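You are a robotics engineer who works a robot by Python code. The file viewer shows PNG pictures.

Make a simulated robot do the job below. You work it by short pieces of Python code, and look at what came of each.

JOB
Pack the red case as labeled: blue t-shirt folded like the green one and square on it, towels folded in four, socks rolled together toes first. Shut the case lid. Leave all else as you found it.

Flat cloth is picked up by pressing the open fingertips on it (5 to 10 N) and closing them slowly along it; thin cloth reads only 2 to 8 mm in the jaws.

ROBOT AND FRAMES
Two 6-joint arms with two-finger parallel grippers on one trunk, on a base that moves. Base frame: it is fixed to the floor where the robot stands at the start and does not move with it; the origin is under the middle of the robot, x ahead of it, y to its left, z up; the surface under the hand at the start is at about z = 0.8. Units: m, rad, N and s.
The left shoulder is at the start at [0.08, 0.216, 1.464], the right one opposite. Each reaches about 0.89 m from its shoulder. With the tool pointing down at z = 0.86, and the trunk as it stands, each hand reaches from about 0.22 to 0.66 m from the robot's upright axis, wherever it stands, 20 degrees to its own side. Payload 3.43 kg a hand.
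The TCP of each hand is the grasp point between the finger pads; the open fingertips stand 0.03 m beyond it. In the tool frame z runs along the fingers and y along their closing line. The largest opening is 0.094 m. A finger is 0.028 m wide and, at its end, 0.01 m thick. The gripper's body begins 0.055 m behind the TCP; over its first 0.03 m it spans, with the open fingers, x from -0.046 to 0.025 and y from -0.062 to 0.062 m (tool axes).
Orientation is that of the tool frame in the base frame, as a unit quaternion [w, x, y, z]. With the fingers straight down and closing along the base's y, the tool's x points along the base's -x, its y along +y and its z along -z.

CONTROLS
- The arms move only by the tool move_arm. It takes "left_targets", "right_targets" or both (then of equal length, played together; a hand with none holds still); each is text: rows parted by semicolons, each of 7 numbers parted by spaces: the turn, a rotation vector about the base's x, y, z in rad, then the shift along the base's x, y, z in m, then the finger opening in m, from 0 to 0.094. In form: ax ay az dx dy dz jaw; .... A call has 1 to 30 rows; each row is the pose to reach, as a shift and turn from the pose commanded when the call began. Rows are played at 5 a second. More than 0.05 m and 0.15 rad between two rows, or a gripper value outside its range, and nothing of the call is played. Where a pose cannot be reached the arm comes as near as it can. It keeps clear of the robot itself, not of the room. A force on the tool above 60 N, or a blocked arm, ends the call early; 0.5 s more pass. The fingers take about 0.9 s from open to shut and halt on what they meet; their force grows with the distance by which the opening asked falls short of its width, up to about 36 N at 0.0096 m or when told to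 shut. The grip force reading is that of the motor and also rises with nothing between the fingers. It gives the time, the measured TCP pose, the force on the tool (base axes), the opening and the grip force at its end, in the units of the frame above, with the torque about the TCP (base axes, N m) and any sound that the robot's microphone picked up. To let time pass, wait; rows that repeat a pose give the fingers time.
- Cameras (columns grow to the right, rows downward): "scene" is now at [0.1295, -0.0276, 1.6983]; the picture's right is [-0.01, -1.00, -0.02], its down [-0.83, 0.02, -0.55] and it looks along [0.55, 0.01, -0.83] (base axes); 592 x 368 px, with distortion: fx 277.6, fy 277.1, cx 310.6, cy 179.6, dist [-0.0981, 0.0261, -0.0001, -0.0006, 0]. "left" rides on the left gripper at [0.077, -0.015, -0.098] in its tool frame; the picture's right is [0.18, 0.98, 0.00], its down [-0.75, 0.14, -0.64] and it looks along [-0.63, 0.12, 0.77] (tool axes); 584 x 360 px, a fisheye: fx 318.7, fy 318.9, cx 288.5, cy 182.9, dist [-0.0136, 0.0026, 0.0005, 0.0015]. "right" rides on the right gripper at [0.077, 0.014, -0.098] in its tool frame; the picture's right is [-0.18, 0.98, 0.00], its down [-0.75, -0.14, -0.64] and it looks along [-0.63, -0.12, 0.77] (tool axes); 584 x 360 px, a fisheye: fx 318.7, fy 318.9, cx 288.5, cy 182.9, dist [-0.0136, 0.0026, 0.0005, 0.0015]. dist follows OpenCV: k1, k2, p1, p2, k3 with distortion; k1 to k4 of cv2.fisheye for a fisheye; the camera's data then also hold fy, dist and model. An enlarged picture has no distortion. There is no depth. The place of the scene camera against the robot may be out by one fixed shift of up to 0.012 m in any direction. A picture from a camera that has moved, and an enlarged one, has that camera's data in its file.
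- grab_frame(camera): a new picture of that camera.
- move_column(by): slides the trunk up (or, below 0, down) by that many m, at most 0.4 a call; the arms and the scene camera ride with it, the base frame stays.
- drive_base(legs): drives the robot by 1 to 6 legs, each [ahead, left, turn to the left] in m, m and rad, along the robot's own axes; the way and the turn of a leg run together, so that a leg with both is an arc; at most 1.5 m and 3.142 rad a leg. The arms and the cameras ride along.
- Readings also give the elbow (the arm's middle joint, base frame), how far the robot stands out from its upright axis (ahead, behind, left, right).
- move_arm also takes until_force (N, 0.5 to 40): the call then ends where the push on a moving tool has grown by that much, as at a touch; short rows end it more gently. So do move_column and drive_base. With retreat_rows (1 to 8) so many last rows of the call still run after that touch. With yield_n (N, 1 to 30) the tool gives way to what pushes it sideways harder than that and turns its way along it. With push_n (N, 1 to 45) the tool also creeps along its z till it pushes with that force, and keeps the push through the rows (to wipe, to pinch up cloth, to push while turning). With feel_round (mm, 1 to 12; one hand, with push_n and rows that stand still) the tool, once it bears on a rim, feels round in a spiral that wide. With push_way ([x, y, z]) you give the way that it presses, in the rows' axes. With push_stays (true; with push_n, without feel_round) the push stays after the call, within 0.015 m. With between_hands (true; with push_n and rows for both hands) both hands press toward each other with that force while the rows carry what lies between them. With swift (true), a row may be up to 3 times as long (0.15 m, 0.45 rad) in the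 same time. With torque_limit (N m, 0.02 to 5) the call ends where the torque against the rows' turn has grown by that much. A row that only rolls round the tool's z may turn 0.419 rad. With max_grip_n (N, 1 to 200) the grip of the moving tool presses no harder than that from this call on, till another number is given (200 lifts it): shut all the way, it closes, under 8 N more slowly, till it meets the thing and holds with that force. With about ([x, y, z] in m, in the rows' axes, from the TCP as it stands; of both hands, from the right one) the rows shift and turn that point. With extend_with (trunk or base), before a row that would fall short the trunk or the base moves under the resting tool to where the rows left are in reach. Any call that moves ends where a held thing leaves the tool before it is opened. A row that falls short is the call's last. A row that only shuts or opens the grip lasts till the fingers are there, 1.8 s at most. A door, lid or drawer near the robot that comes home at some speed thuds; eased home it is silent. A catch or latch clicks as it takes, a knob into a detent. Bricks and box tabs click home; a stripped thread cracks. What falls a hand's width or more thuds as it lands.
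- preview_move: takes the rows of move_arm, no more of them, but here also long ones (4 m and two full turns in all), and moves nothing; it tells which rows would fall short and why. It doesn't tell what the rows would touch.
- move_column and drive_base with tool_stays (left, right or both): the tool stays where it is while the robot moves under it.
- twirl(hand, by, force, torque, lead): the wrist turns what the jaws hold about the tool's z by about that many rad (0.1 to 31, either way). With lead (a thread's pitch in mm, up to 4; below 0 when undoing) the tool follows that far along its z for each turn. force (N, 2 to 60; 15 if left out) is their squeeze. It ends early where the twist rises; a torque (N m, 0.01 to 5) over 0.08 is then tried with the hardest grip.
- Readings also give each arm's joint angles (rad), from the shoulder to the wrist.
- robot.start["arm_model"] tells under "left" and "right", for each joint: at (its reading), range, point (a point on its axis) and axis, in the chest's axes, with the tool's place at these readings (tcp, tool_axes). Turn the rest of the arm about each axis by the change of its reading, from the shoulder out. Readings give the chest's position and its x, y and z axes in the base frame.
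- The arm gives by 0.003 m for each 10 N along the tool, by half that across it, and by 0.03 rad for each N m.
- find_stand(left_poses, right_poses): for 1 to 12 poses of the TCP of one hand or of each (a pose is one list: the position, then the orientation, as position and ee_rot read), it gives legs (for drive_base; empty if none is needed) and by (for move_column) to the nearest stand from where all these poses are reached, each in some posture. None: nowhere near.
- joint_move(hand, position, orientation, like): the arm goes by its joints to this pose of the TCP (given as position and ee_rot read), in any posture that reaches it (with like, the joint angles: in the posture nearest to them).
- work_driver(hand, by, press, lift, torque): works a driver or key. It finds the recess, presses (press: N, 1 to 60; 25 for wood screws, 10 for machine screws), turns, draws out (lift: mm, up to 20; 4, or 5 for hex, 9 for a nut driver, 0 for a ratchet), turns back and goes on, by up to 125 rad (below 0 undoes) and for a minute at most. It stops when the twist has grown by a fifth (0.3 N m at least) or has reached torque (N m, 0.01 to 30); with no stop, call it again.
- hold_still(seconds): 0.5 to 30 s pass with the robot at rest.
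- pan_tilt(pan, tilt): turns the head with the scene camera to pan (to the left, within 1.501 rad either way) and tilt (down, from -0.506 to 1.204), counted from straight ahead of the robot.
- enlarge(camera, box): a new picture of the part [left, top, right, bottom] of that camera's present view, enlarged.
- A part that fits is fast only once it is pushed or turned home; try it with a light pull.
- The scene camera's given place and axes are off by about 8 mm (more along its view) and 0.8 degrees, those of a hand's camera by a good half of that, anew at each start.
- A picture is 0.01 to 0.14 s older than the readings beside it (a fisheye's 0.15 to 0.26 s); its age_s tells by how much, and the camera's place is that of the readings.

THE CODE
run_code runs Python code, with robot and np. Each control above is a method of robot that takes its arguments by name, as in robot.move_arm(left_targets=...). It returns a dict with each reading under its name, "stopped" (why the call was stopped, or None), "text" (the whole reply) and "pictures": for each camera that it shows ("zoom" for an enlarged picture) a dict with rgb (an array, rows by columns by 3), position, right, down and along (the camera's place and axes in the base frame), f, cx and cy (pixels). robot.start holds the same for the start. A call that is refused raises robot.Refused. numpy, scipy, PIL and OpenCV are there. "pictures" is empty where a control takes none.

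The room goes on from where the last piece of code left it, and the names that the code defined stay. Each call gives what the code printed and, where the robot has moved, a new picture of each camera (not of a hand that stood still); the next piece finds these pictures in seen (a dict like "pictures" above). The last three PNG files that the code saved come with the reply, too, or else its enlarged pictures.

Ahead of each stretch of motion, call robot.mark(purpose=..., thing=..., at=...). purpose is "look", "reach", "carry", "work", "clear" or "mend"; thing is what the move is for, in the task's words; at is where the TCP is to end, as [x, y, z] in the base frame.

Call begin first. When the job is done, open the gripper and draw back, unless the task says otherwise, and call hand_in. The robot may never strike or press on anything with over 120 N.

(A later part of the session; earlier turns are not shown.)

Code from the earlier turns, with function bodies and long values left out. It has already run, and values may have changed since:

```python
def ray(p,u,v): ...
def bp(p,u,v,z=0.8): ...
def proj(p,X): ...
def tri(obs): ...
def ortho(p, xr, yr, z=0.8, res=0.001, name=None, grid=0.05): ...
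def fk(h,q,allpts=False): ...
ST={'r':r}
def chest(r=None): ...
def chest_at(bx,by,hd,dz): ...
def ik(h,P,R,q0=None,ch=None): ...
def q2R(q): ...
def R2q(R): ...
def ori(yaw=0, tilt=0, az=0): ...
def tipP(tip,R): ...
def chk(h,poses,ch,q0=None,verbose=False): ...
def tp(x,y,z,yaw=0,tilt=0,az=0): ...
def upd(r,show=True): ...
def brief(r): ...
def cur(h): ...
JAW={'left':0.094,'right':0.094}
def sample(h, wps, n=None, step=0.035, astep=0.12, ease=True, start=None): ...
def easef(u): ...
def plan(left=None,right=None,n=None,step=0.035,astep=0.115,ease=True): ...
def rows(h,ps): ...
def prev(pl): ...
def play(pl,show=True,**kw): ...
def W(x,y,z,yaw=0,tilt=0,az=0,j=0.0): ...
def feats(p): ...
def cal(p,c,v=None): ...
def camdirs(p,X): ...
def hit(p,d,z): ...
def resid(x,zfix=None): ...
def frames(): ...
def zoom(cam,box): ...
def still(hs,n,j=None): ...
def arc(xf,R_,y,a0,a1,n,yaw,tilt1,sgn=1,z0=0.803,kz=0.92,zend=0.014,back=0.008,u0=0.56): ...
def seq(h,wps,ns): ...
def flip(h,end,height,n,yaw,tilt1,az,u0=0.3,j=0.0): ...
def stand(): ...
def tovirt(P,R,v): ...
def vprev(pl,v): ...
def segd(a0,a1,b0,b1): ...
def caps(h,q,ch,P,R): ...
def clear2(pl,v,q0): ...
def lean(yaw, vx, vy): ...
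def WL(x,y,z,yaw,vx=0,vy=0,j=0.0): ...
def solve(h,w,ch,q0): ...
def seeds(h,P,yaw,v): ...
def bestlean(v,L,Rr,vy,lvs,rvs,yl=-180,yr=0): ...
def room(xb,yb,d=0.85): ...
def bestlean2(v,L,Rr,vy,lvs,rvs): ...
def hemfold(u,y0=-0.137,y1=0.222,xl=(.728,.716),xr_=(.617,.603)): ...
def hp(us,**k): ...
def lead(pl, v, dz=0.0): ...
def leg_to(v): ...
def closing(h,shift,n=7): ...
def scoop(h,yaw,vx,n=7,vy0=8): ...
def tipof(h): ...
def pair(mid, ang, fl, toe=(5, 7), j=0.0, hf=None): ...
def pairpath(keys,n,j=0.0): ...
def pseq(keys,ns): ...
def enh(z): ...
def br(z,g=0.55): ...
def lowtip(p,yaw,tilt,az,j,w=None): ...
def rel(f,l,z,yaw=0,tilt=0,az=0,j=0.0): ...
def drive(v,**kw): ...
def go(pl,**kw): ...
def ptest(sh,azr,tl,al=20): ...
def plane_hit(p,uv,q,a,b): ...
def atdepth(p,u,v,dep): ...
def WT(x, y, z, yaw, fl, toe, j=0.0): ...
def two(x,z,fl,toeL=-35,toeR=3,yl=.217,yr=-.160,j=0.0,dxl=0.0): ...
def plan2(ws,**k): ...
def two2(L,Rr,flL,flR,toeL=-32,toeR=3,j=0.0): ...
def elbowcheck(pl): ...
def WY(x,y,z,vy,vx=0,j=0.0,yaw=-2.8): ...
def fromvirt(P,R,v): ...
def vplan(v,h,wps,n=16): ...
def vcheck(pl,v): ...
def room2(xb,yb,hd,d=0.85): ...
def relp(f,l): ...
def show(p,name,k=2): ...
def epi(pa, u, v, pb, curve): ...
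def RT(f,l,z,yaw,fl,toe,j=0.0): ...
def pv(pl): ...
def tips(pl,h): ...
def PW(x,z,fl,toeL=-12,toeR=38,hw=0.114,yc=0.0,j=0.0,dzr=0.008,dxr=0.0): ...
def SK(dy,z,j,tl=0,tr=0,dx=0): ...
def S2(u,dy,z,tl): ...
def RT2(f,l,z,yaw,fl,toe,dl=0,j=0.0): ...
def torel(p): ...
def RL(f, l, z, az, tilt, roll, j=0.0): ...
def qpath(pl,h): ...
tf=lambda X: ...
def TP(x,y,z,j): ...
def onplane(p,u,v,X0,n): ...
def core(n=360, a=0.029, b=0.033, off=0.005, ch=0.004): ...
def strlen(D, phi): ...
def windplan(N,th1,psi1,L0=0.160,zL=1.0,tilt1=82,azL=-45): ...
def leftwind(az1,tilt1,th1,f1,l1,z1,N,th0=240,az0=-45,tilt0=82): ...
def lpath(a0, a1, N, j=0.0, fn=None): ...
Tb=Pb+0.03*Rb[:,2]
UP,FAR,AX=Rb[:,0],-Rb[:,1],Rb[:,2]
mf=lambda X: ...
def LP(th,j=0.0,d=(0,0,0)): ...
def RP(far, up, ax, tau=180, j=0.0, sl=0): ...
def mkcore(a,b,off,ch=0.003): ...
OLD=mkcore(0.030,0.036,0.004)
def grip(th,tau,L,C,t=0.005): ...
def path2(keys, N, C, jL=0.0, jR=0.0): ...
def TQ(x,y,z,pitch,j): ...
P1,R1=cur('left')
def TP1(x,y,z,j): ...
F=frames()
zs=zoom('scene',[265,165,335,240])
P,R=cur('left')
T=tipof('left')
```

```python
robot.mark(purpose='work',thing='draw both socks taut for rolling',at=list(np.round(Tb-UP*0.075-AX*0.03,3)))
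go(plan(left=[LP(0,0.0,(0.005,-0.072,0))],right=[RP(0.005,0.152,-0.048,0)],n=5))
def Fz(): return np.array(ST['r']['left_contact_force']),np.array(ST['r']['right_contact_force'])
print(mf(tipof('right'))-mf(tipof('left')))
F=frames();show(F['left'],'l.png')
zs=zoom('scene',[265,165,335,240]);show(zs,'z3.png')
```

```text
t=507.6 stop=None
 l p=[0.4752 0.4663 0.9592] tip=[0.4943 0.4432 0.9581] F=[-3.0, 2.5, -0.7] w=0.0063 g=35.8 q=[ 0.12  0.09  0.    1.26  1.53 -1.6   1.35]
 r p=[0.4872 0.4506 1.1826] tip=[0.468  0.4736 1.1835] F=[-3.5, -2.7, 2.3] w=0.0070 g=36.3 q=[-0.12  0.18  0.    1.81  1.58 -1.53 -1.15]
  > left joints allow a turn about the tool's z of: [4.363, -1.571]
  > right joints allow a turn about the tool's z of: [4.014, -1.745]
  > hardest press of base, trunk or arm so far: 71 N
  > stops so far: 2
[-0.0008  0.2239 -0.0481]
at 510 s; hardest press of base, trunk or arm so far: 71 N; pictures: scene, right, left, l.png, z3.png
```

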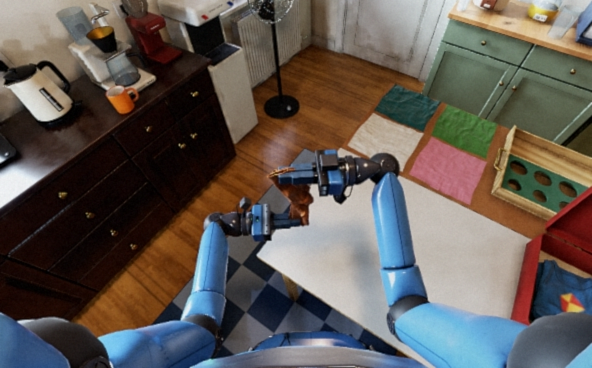

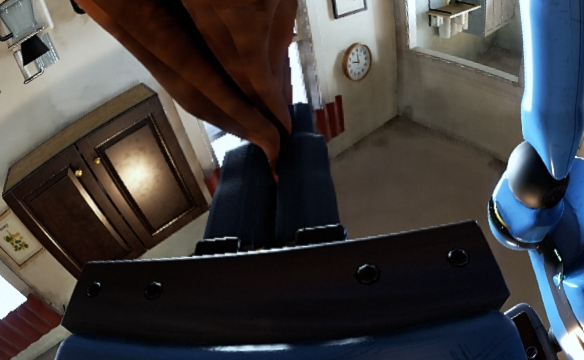

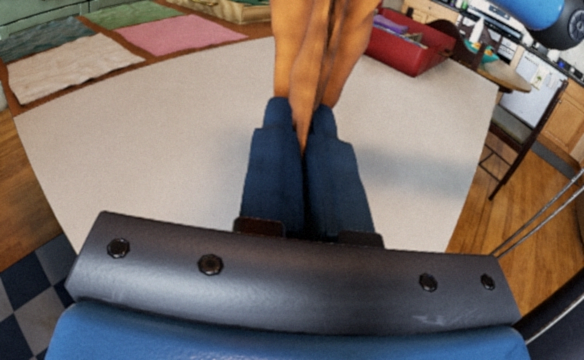

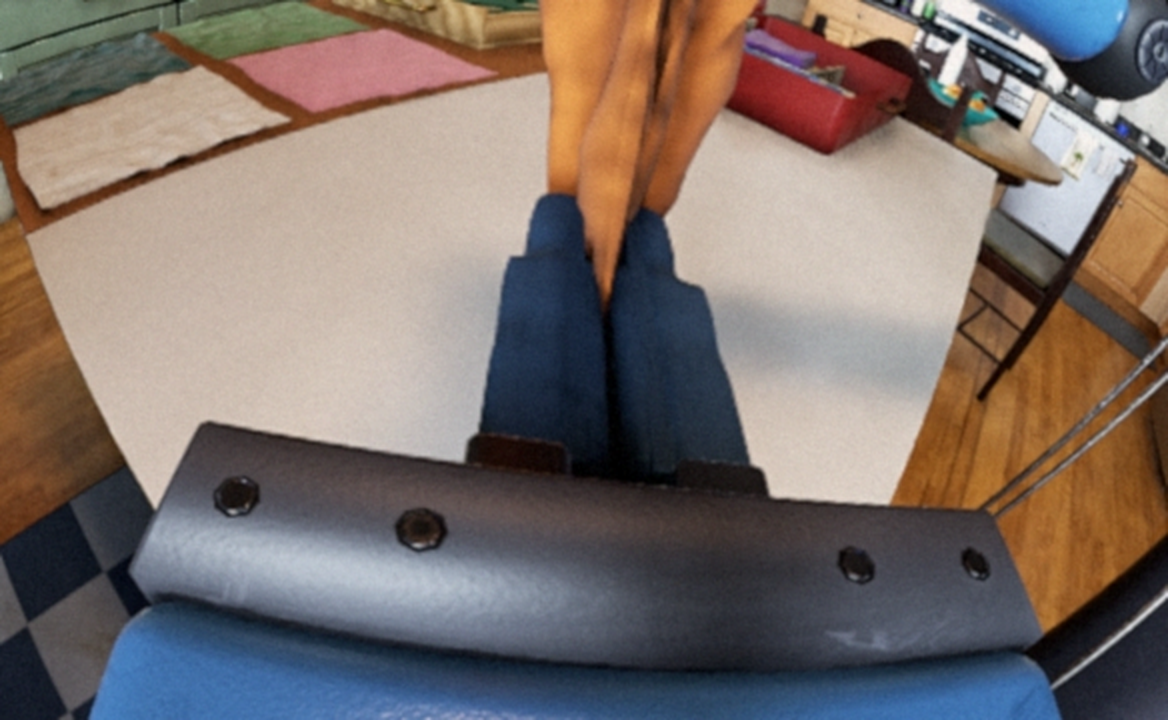

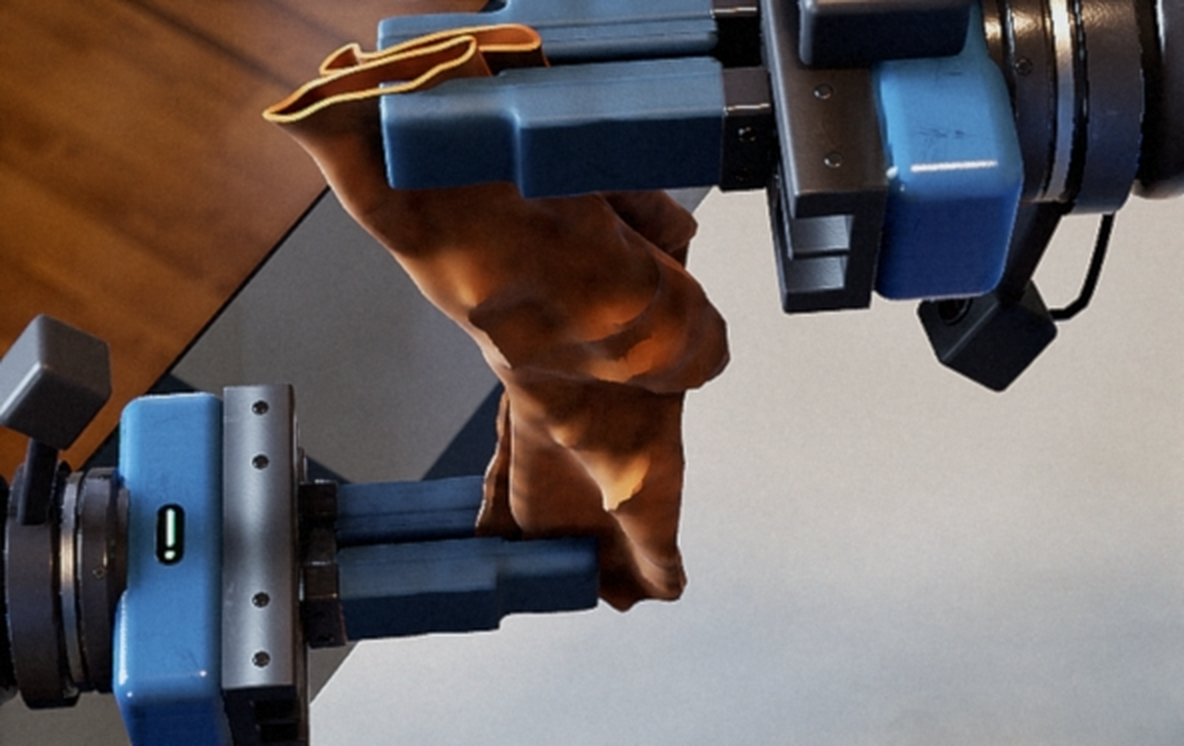

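```python
f0=Fz()[1].copy();dn=-0.072
for k in range(5):
    dn-=0.008 if k<2 else 0.005
    play({'left':[LP(0,0.0,(0.005,dn,0))]},show=False)
    df=Fz()[1]-f0;print(round(mf(tipof('right'))[1]-mf(tipof('left'))[1],4),df,ST['r']['left_width'])
    if df[2]<-1.3: break
F=frames();show(F['left'],'l.png')
zs=zoom('scene',[265,165,335,240]);show(zs,'z3.png')
```

```text
0.2309 [ 0.1  0.  -0.5] 0.0063
0.2393 [ 0.1  0.  -1.4] 0.0063
at 514 s; hardest press of base, trunk or arm so far: 71 N; pictures: scene, left, l.png, z3.png
```

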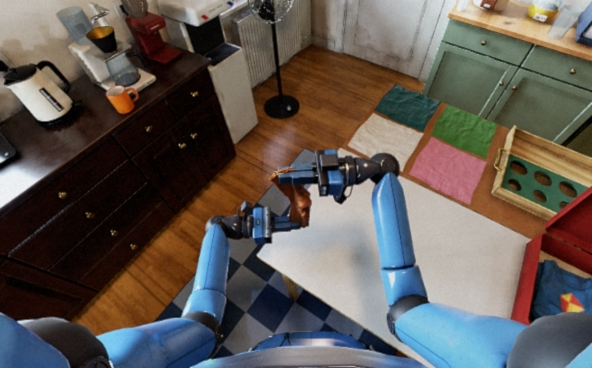

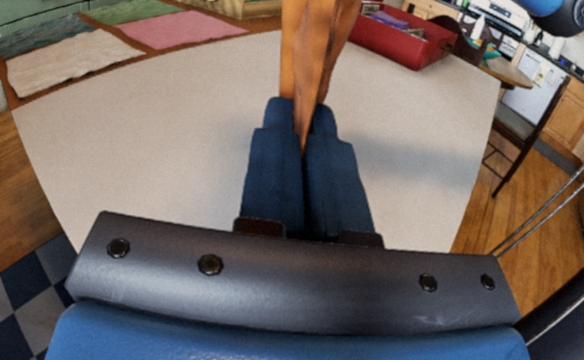

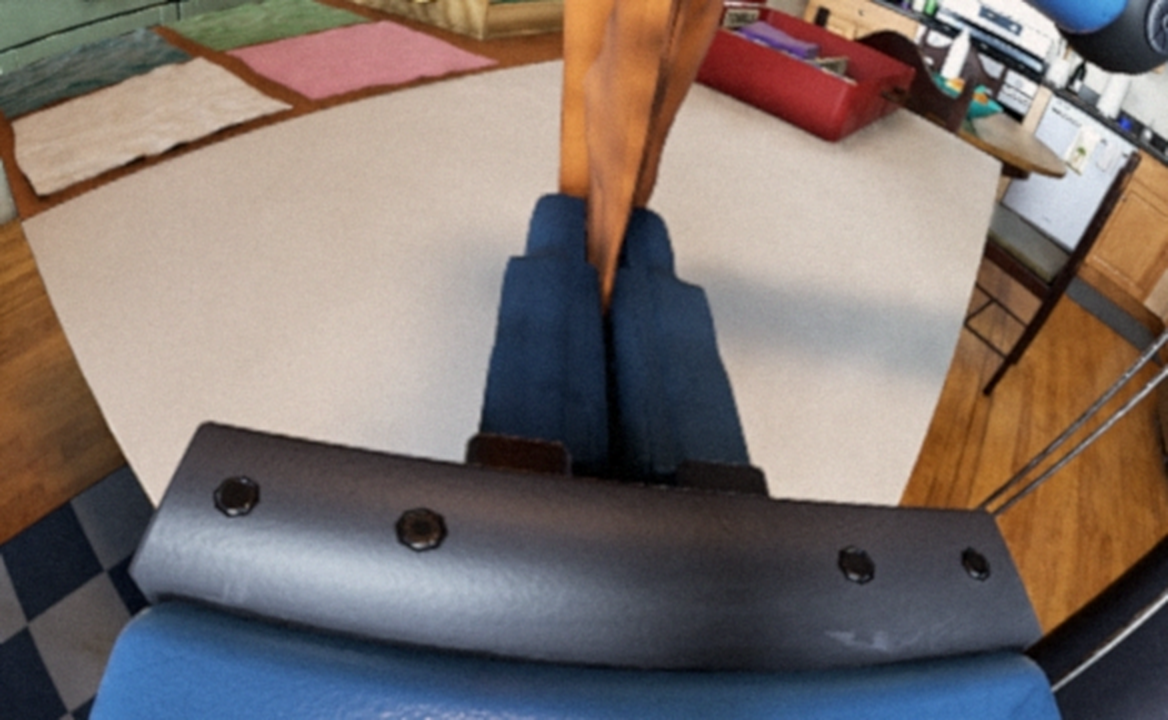

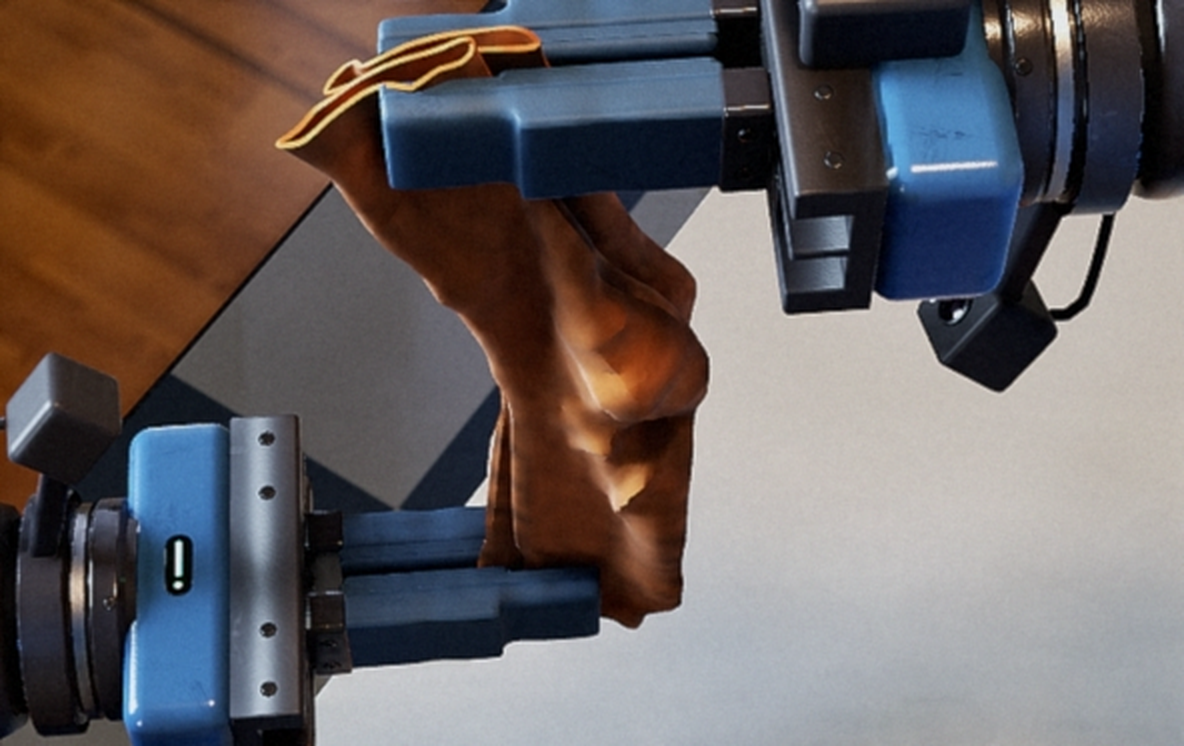

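```python
import inspect, time
F=frames()
for c in F: show(F[c],c+'.png',2)
print(Fz(), mf(tipof('left')), mf(tipof('right')), JAW)
print(ST['r']['text'][:1500])
print(OLD[2][[0,90,180,270,360]])
```

```text
(array([-1.5,  2.2,  1.7]), array([-3.4, -2.7,  0.9])) [ 0.0045 -0.0877  0.0003] [ 0.0051  0.1516 -0.0483] {'left': 0.0, 'right': 0.0}
time: 511.3
left_position: [0.4743, 0.4657, 0.9434]
left_ee_rot: [0.294, 0.651, -0.308, 0.629]
left_contact_force: [-1.5, 2.2, 1.7]
left_torque: [0.34, -0.1, 0.45]
left_width: 0.0063
left_finger_force: 36.0
left_joint angles: [0.12, 0.101, 0.0, 1.19, 1.527, -1.593, 1.286]
left_elbow: [0.123, 0.427, 1.068]
right_position: [0.4873, 0.4509, 1.1823]
right_ee_rot: [0.304, -0.63, 0.297, 0.65]
right_contact_force: [-3.4, -2.7, 0.9]
right_torque: [-0.11, -0.67, -0.38]
right_width: 0.007
right_finger_force: 36.5
right_joint angles: [-0.119, 0.182, 0.0, 1.808, 1.585, -1.532, -1.15]
right_elbow: [0.389, 0.091, 1.075]
left joints allow a turn about the tool's z of: [4.189, -1.571]
trunk travel left (down, up): [-0.756, 0.084]
robot x, y, heading: [0.1279, 0.1551, 0.606]
stands out: [0.54, 0.35, 0.36, 0.34]
chest position: [0.125, 0.1559, 1.4307]
chest axes: [[0.8224, 0.5689, -0.0004], [-0.5689, 0.8224, -0.0001], [0.0003, 0.0003, 1.0]]
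head pan, tilt: [-0.012, 0.974]
hardest press of base, trunk or arm so far: 71 N
stops so far: 2
[0.004 0.042 0.08  0.118 0.156]
at 520 s; hardest press of base, trunk or arm so far: 71 N; pictures: scene.png, left.png, right.png
```

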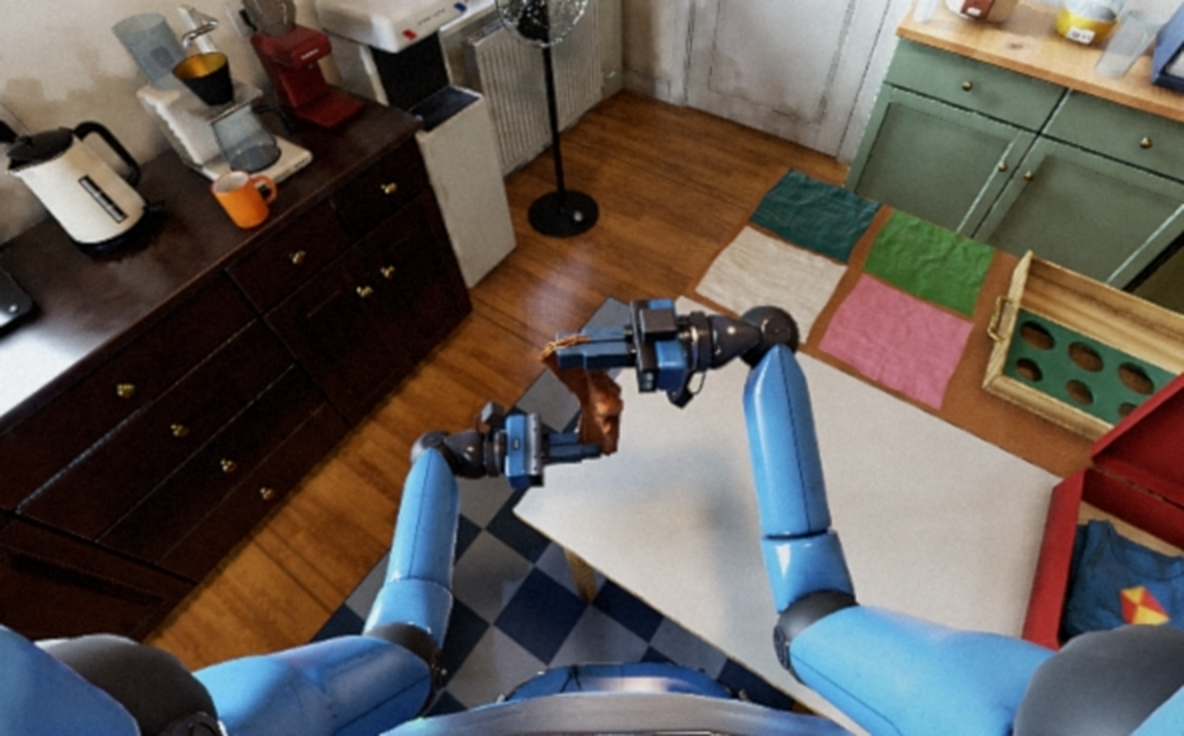

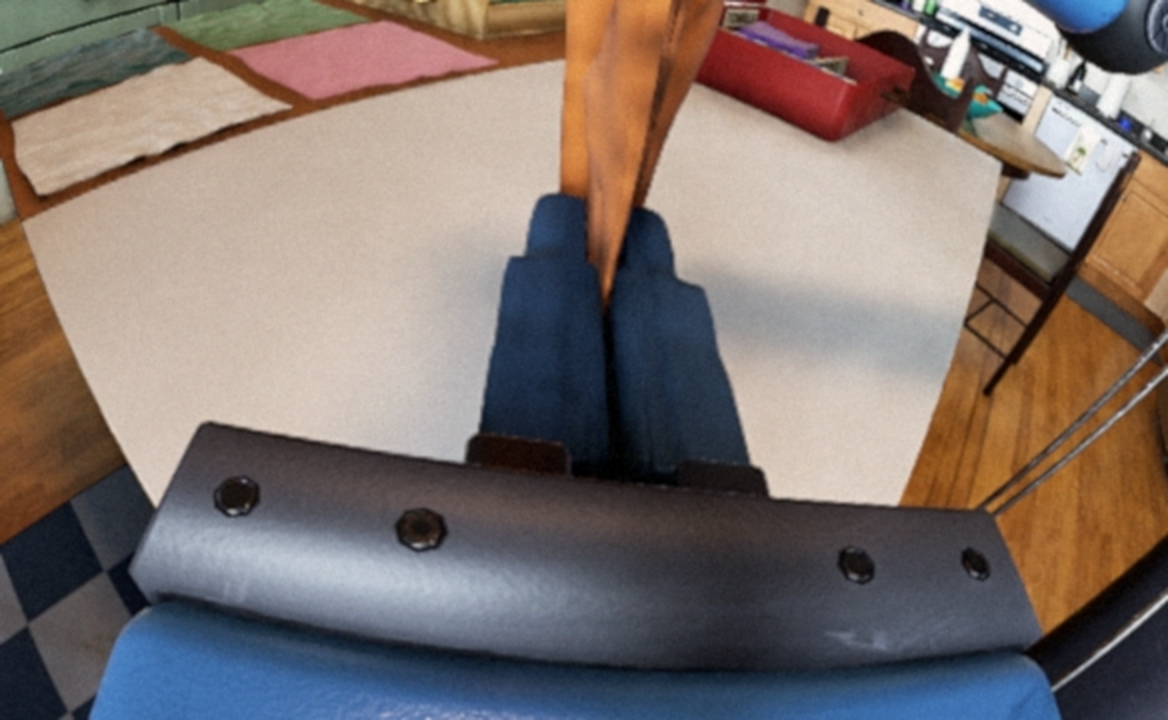

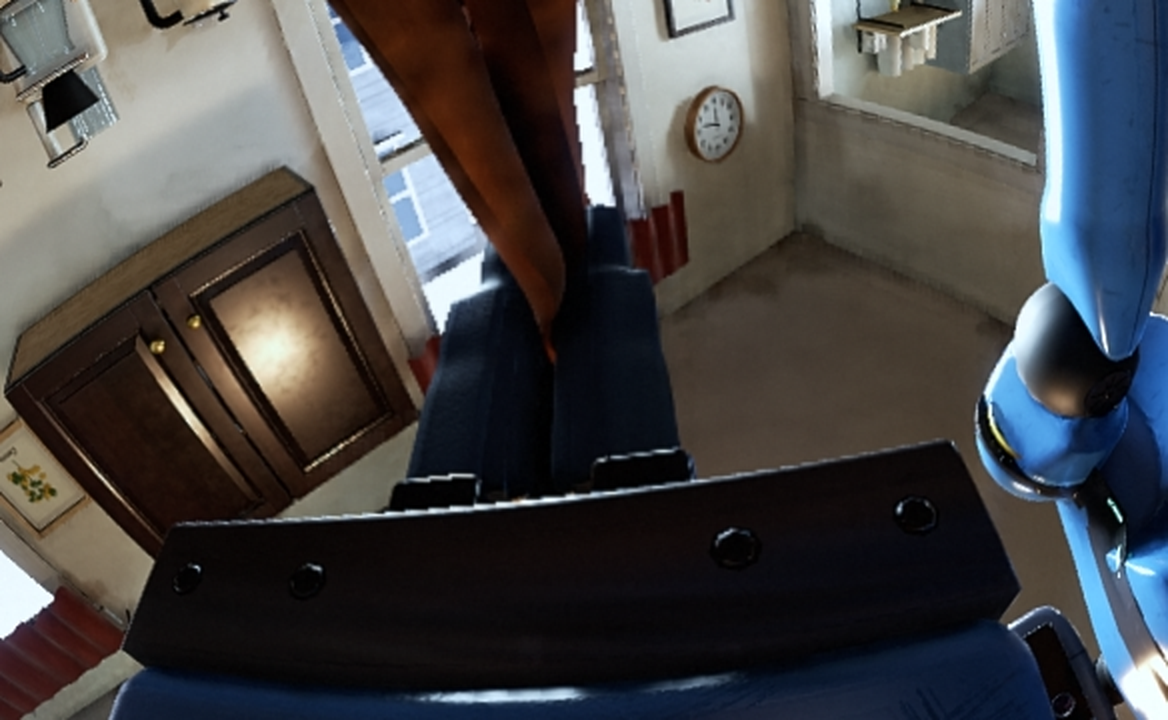

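```python
C=mkcore(0.028,0.029,0.004)
print(C[2][[0,90,180,270,360]])
for th,tau in [(0,0),(45,0),(90,0),(140,15),(200,30),(245,60),(245,120),(245,180),(245,240)]:
    g,fl=grip(th,tau,0.213,C);print(th,tau,np.round(g,3),round(np.hypot(*g),3),round(fl,3))
pl=path2([(0,0,0.211,-0.048,0.005,-0.088),(140,15,0.214,-0.048,0.0,-0.065)],24,C)
print(mf(pl['right'][0][0]+0.03*pl['right'][0][1][:,2]))
print(pv(pl));print(qpath(pl,'left')[::6]);print(qpath(pl,'right')[::6])
```

```text
[0.004  0.0375 0.071  0.1045 0.138 ]
0 0 [0.    0.241] 0.241 0.213
45 0 [-0.011  0.236] 0.237 0.211
90 0 [-0.018  0.223] 0.224 0.209
140 15 [0.03  0.197] 0.2 0.19
200 30 [0.066 0.159] 0.172 0.158
245 60 [0.113 0.091] 0.145 0.126
245 120 [ 0.114 -0.044] 0.122 0.097
245 180 [ 0.022 -0.098] 0.1 0.09
245 240 [-0.05  -0.061] 0.078 0.056
[ 0.0055  0.1516 -0.048 ]
([], 'every row is in reach')
[[ 0.12  0.1   0.    1.21  1.51 -1.59  1.26  0.  ]
 [ 0.12  0.09  0.    1.24  1.51 -1.59  0.72  0.  ]
 [ 0.12  0.08  0.    1.28  1.51 -1.59  0.01  0.  ]
 [ 0.12  0.06  0.    1.31  1.51 -1.59 -0.67  0.  ]]
[[-0.11  0.18  0.    1.79  1.61 -1.53 -1.15  0.  ]
 [-0.11  0.2   0.    1.78  1.61 -1.53 -1.09  0.  ]
 [-0.11  0.21  0.    1.75  1.61 -1.53 -1.03  0.  ]
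 [-0.11  0.22  0.    1.7   1.61 -1.53 -0.99  0.  ]]
at 521 s; hardest press of base, trunk or arm so far: 71 N; pictures: scene
```

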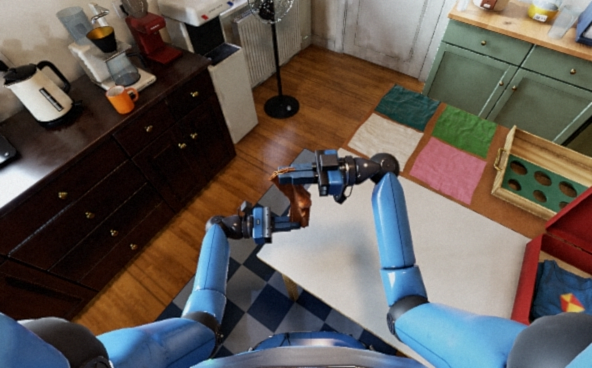

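```python
robot.mark(purpose='work',thing='socks',at=[float(x) for x in pl['left'][-1][0]])
F0=Fz()
r=go(pl)
print(Fz(),F0)
F=frames()
show(F['left'],'left.png',2);show(F['right'],'right.png',2)
z=zoom('scene',[230,140,370,260]);show(z,'z.png',1.5)
```

```text
t=526.2 stop=None
 l p=[0.4712 0.4629 0.9657] tip=[0.4904 0.4399 0.9647] F=[-1.5, 1.8, 0.9] w=0.0063 g=35.9 q=[ 0.12  0.06  0.    1.31  1.53 -1.6  -1.06]
 r p=[0.5062 0.4664 1.1641] tip=[0.4871 0.4895 1.1653] F=[-4.1, -3.3, 1.4] w=0.0070 g=35.9 q=[-0.12  0.23  0.    1.68  1.6  -1.53 -0.99]
  > left joints allow a turn about the tool's z of: [1.92, -4.014]
  > right joints allow a turn about the tool's z of: [3.84, -1.92]
  > hardest press of base, trunk or arm so far: 71 N
  > stops so far: 2
(array([-1.5,  1.8,  0.9]), array([-4.1, -3.3,  1.4])) (array([-1.5,  2.2,  1.7]), array([-3.4, -2.7,  0.9]))
at 529 s; hardest press of base, trunk or arm so far: 71 N; pictures: scene, right, left, left.png, right.png, z.png
```

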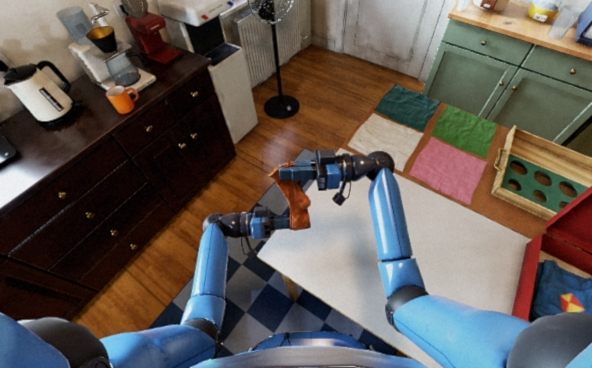

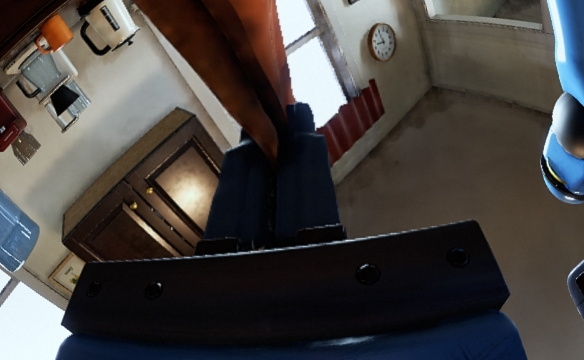

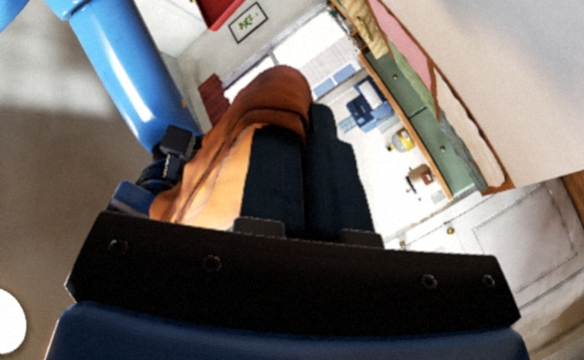

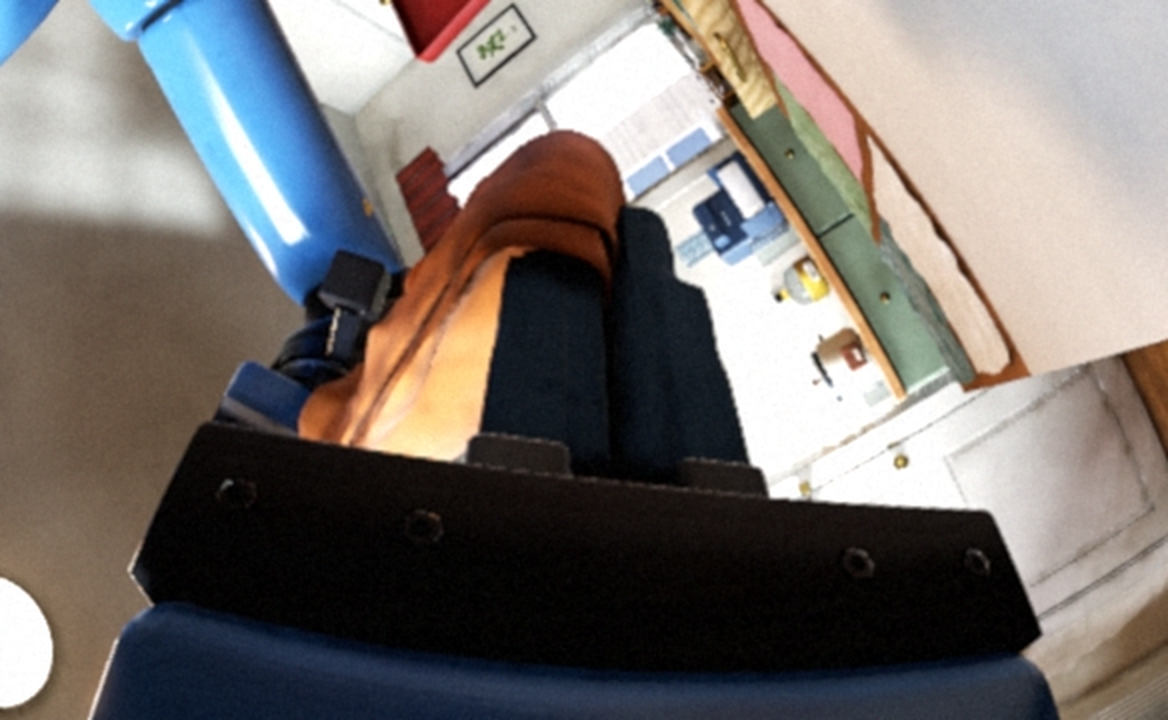

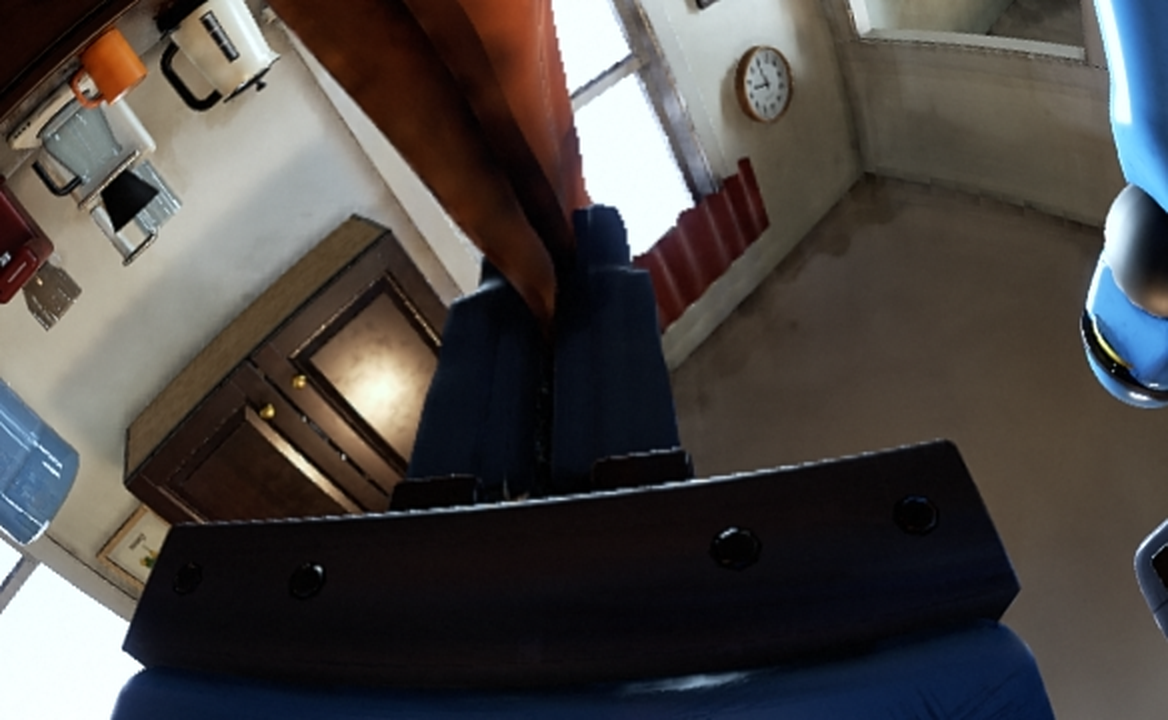

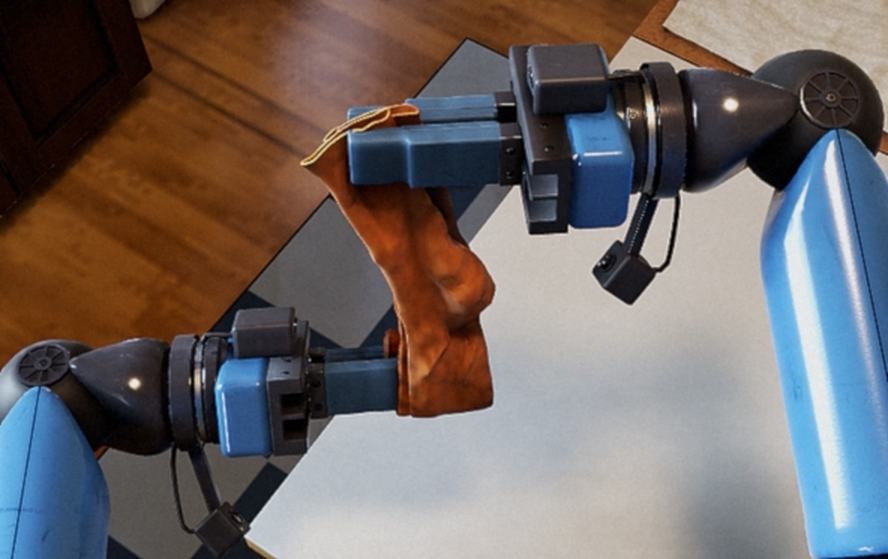

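```python
pl=path2([(140,15,0.214,-0.048,0.0,-0.065),(244,62,0.215,-0.045,-0.025,-0.035)],18,C)
print(pv(pl));print(qpath(pl,'left')[::6]);print(qpath(pl,'right')[::4])
robot.mark(purpose='work',thing='socks',at=[float(x) for x in pl['left'][-1][0]])
r=go(pl)
print(Fz(),F0)
F=frames()
show(F['left'],'left.png',2);show(F['right'],'right.png',2)
z=zoom('scene',[230,130,370,250]);show(z,'z.png',1.5)
```

```text
([], 'every row is in reach')
[[ 0.12  0.06  0.    1.34  1.51 -1.59 -1.1   0.  ]
 [ 0.12  0.02  0.    1.41  1.52 -1.59 -1.67  0.  ]
 [ 0.12 -0.01  0.    1.49  1.52 -1.59 -2.36  0.  ]]
[[-0.11  0.25  0.    1.64  1.61 -1.54 -0.96  0.  ]
 [-0.11  0.31  0.    1.51  1.62 -1.54 -0.86  0.  ]
 [-0.11  0.35  0.    1.38  1.62 -1.54 -0.73  0.  ]
 [-0.11  0.4   0.    1.23  1.62 -1.55 -0.62  0.  ]
 [-0.11  0.41  0.    1.16  1.62 -1.55 -0.51  0.  ]]
t=538.6 stop=None
 l p=[0.4527 0.4462 0.9956] tip=[0.472  0.4233 0.9944] F=[-0.6, 3.4, 0.2] w=0.0063 g=35.9 q=[ 0.12 -0.03  0.    1.52  1.53 -1.59 -2.78]
 r p=[0.5546 0.5069 1.0837] tip=[0.5353 0.5299 1.0848] F=[-4.2, -5.0, 1.5] w=0.0070 g=35.9 q=[-0.11  0.41  0.    1.17  1.61 -1.55 -0.49]
  > left joints allow a turn about the tool's z of: [0.175, -5.76]
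  > right joints allow a turn about the tool's z of: [3.316, -2.443]
  > hardest press of base, trunk or arm so far: 71 N
  > stops so far: 2
(array([-0.6,  3.4,  0.2]), array([-4.2, -5. ,  1.5])) (array([-1.5,  2.2,  1.7]), array([-3.4, -2.7,  0.9]))
at 539 s; hardest press of base, trunk or arm so far: 71 N; pictures: scene, right, left, left.png, right.png, z.png
```

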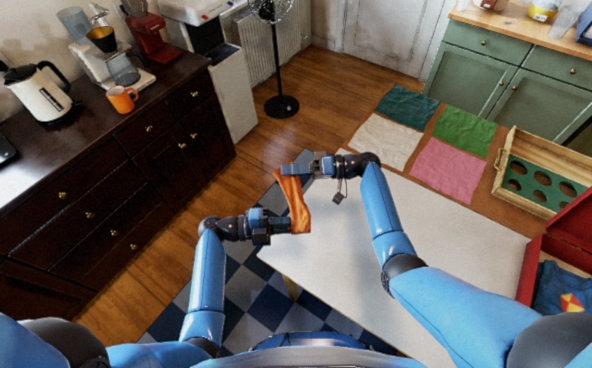

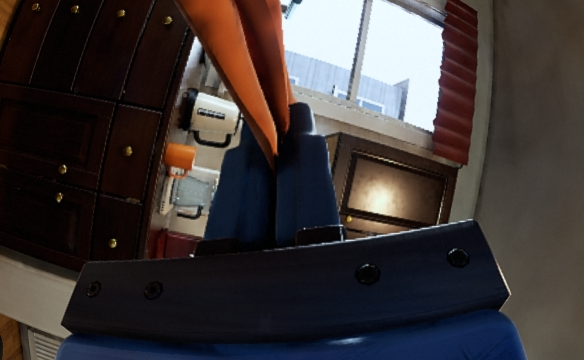

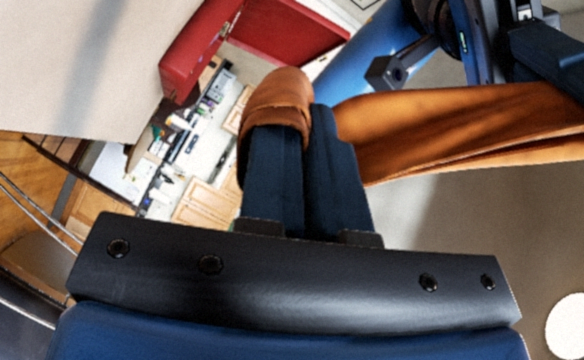

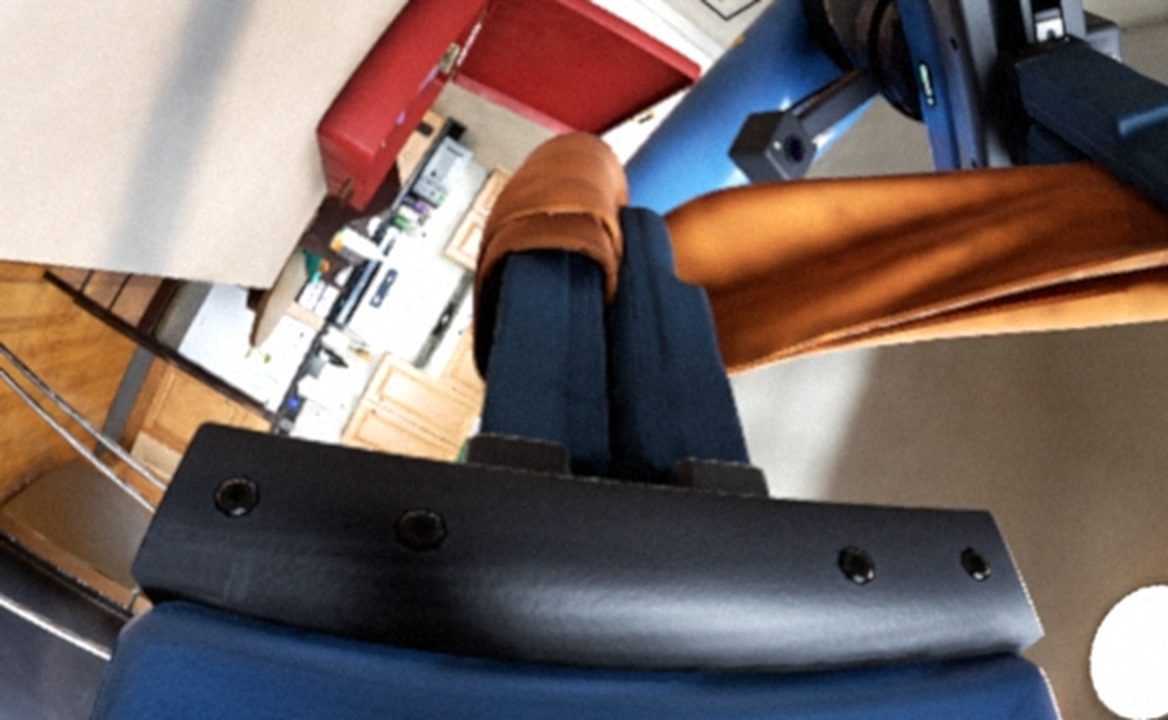

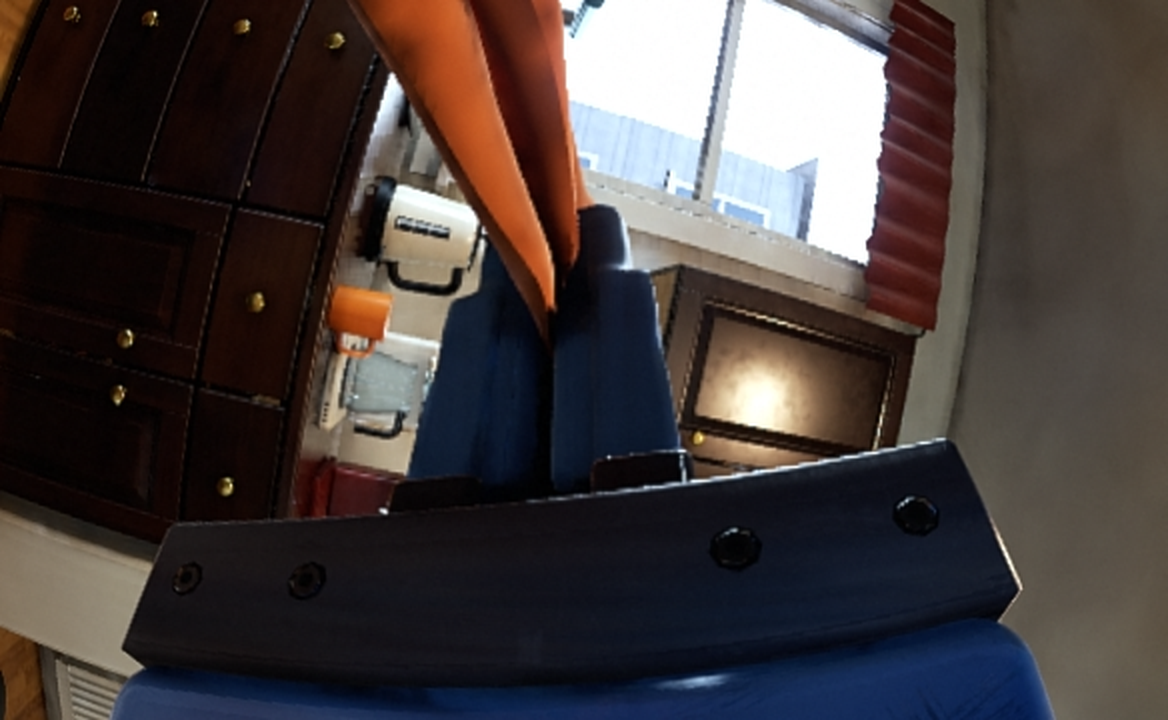

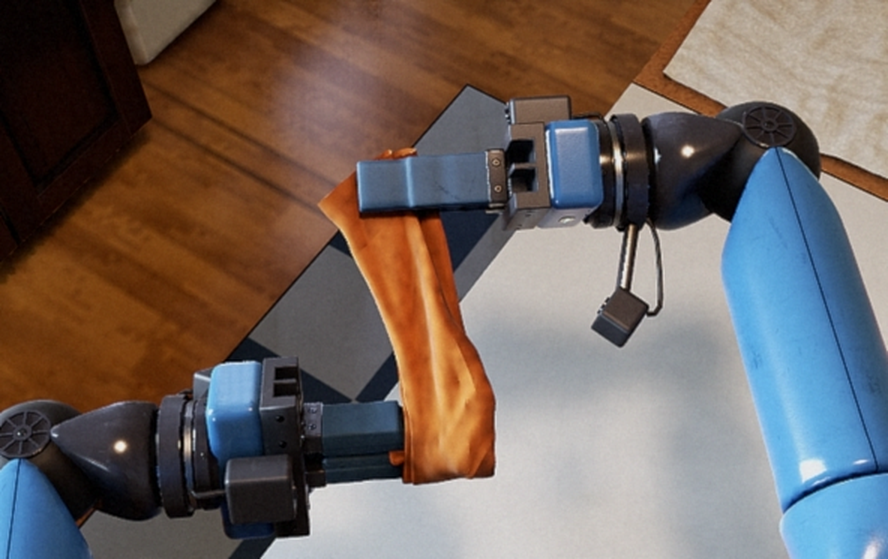

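```python
pl=path2([(244,62,0.215,-0.045,-0.025,-0.035),(248,110,0.214,-0.039,-0.025,-0.012),(250,160,0.213,-0.033,-0.012,0.0)],18,C)
print(pv(pl));print(qpath(pl,'left')[::6]);print(qpath(pl,'right')[::3])
robot.mark(purpose='work',thing='socks',at=[float(x) for x in pl['right'][-1][0]])
r=go(pl)
print(Fz(),F0)
F=frames()
show(F['left'],'left.png',2);show(F['right'],'right.png',2)
z=zoom('scene',[230,150,370,270]);show(z,'z.png',1.5)
```

```text
([], 'every row is in reach')
[[ 0.12 -0.03  0.    1.54  1.52 -1.59 -2.75  0.  ]
 [ 0.11 -0.04  0.    1.6   1.52 -1.59 -2.75  0.  ]
 [ 0.11 -0.03  0.    1.63  1.52 -1.59 -2.75  0.  ]]
[[-0.11  0.42  0.    1.12  1.62 -1.55 -0.46  0.  ]
 [-0.11  0.47  0.    0.95  1.62 -1.56 -0.34  0.  ]
 [-0.11  0.53  0.    0.75  1.63 -1.57 -0.17  0.  ]
 [-0.1   0.56  0.    0.57  1.62 -1.58  0.03  0.  ]
 [-0.1   0.55  0.    0.5   1.62 -1.58  0.29  0.  ]
 [-0.1   0.49  0.    0.55  1.62 -1.59  0.57  0.  ]]
t=542.6 stop=None
 l p=[0.4632 0.4526 1.031 ] tip=[0.4823 0.4295 1.0299] F=[-1.2, 4.0, -3.9] w=0.0063 g=35.7 q=[ 0.11 -0.01  0.    1.61  1.53 -1.6  -2.77]
 r p=[0.5216 0.4707 0.9414] tip=[0.5024 0.4937 0.9424] F=[-4.4, -3.1, 5.4] w=0.0070 g=35.4 q=[-0.1   0.42  0.    0.66  1.6  -1.58  0.74]
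  > left joints allow a turn about the tool's z of: [0.175, -5.76]
  > right joints allow a turn about the tool's z of: [2.094, -3.665]
  > hardest press of base, trunk or arm so far: 71 N
  > stops so far: 2
(array([-1.2,  4. , -3.9]), array([-4.4, -3.1,  5.4])) (array([-1.5,  2.2,  1.7]), array([-3.4, -2.7,  0.9]))
at 546 s; hardest press of base, trunk or arm so far: 71 N; pictures: scene, right, left, left.png, right.png, z.png
```

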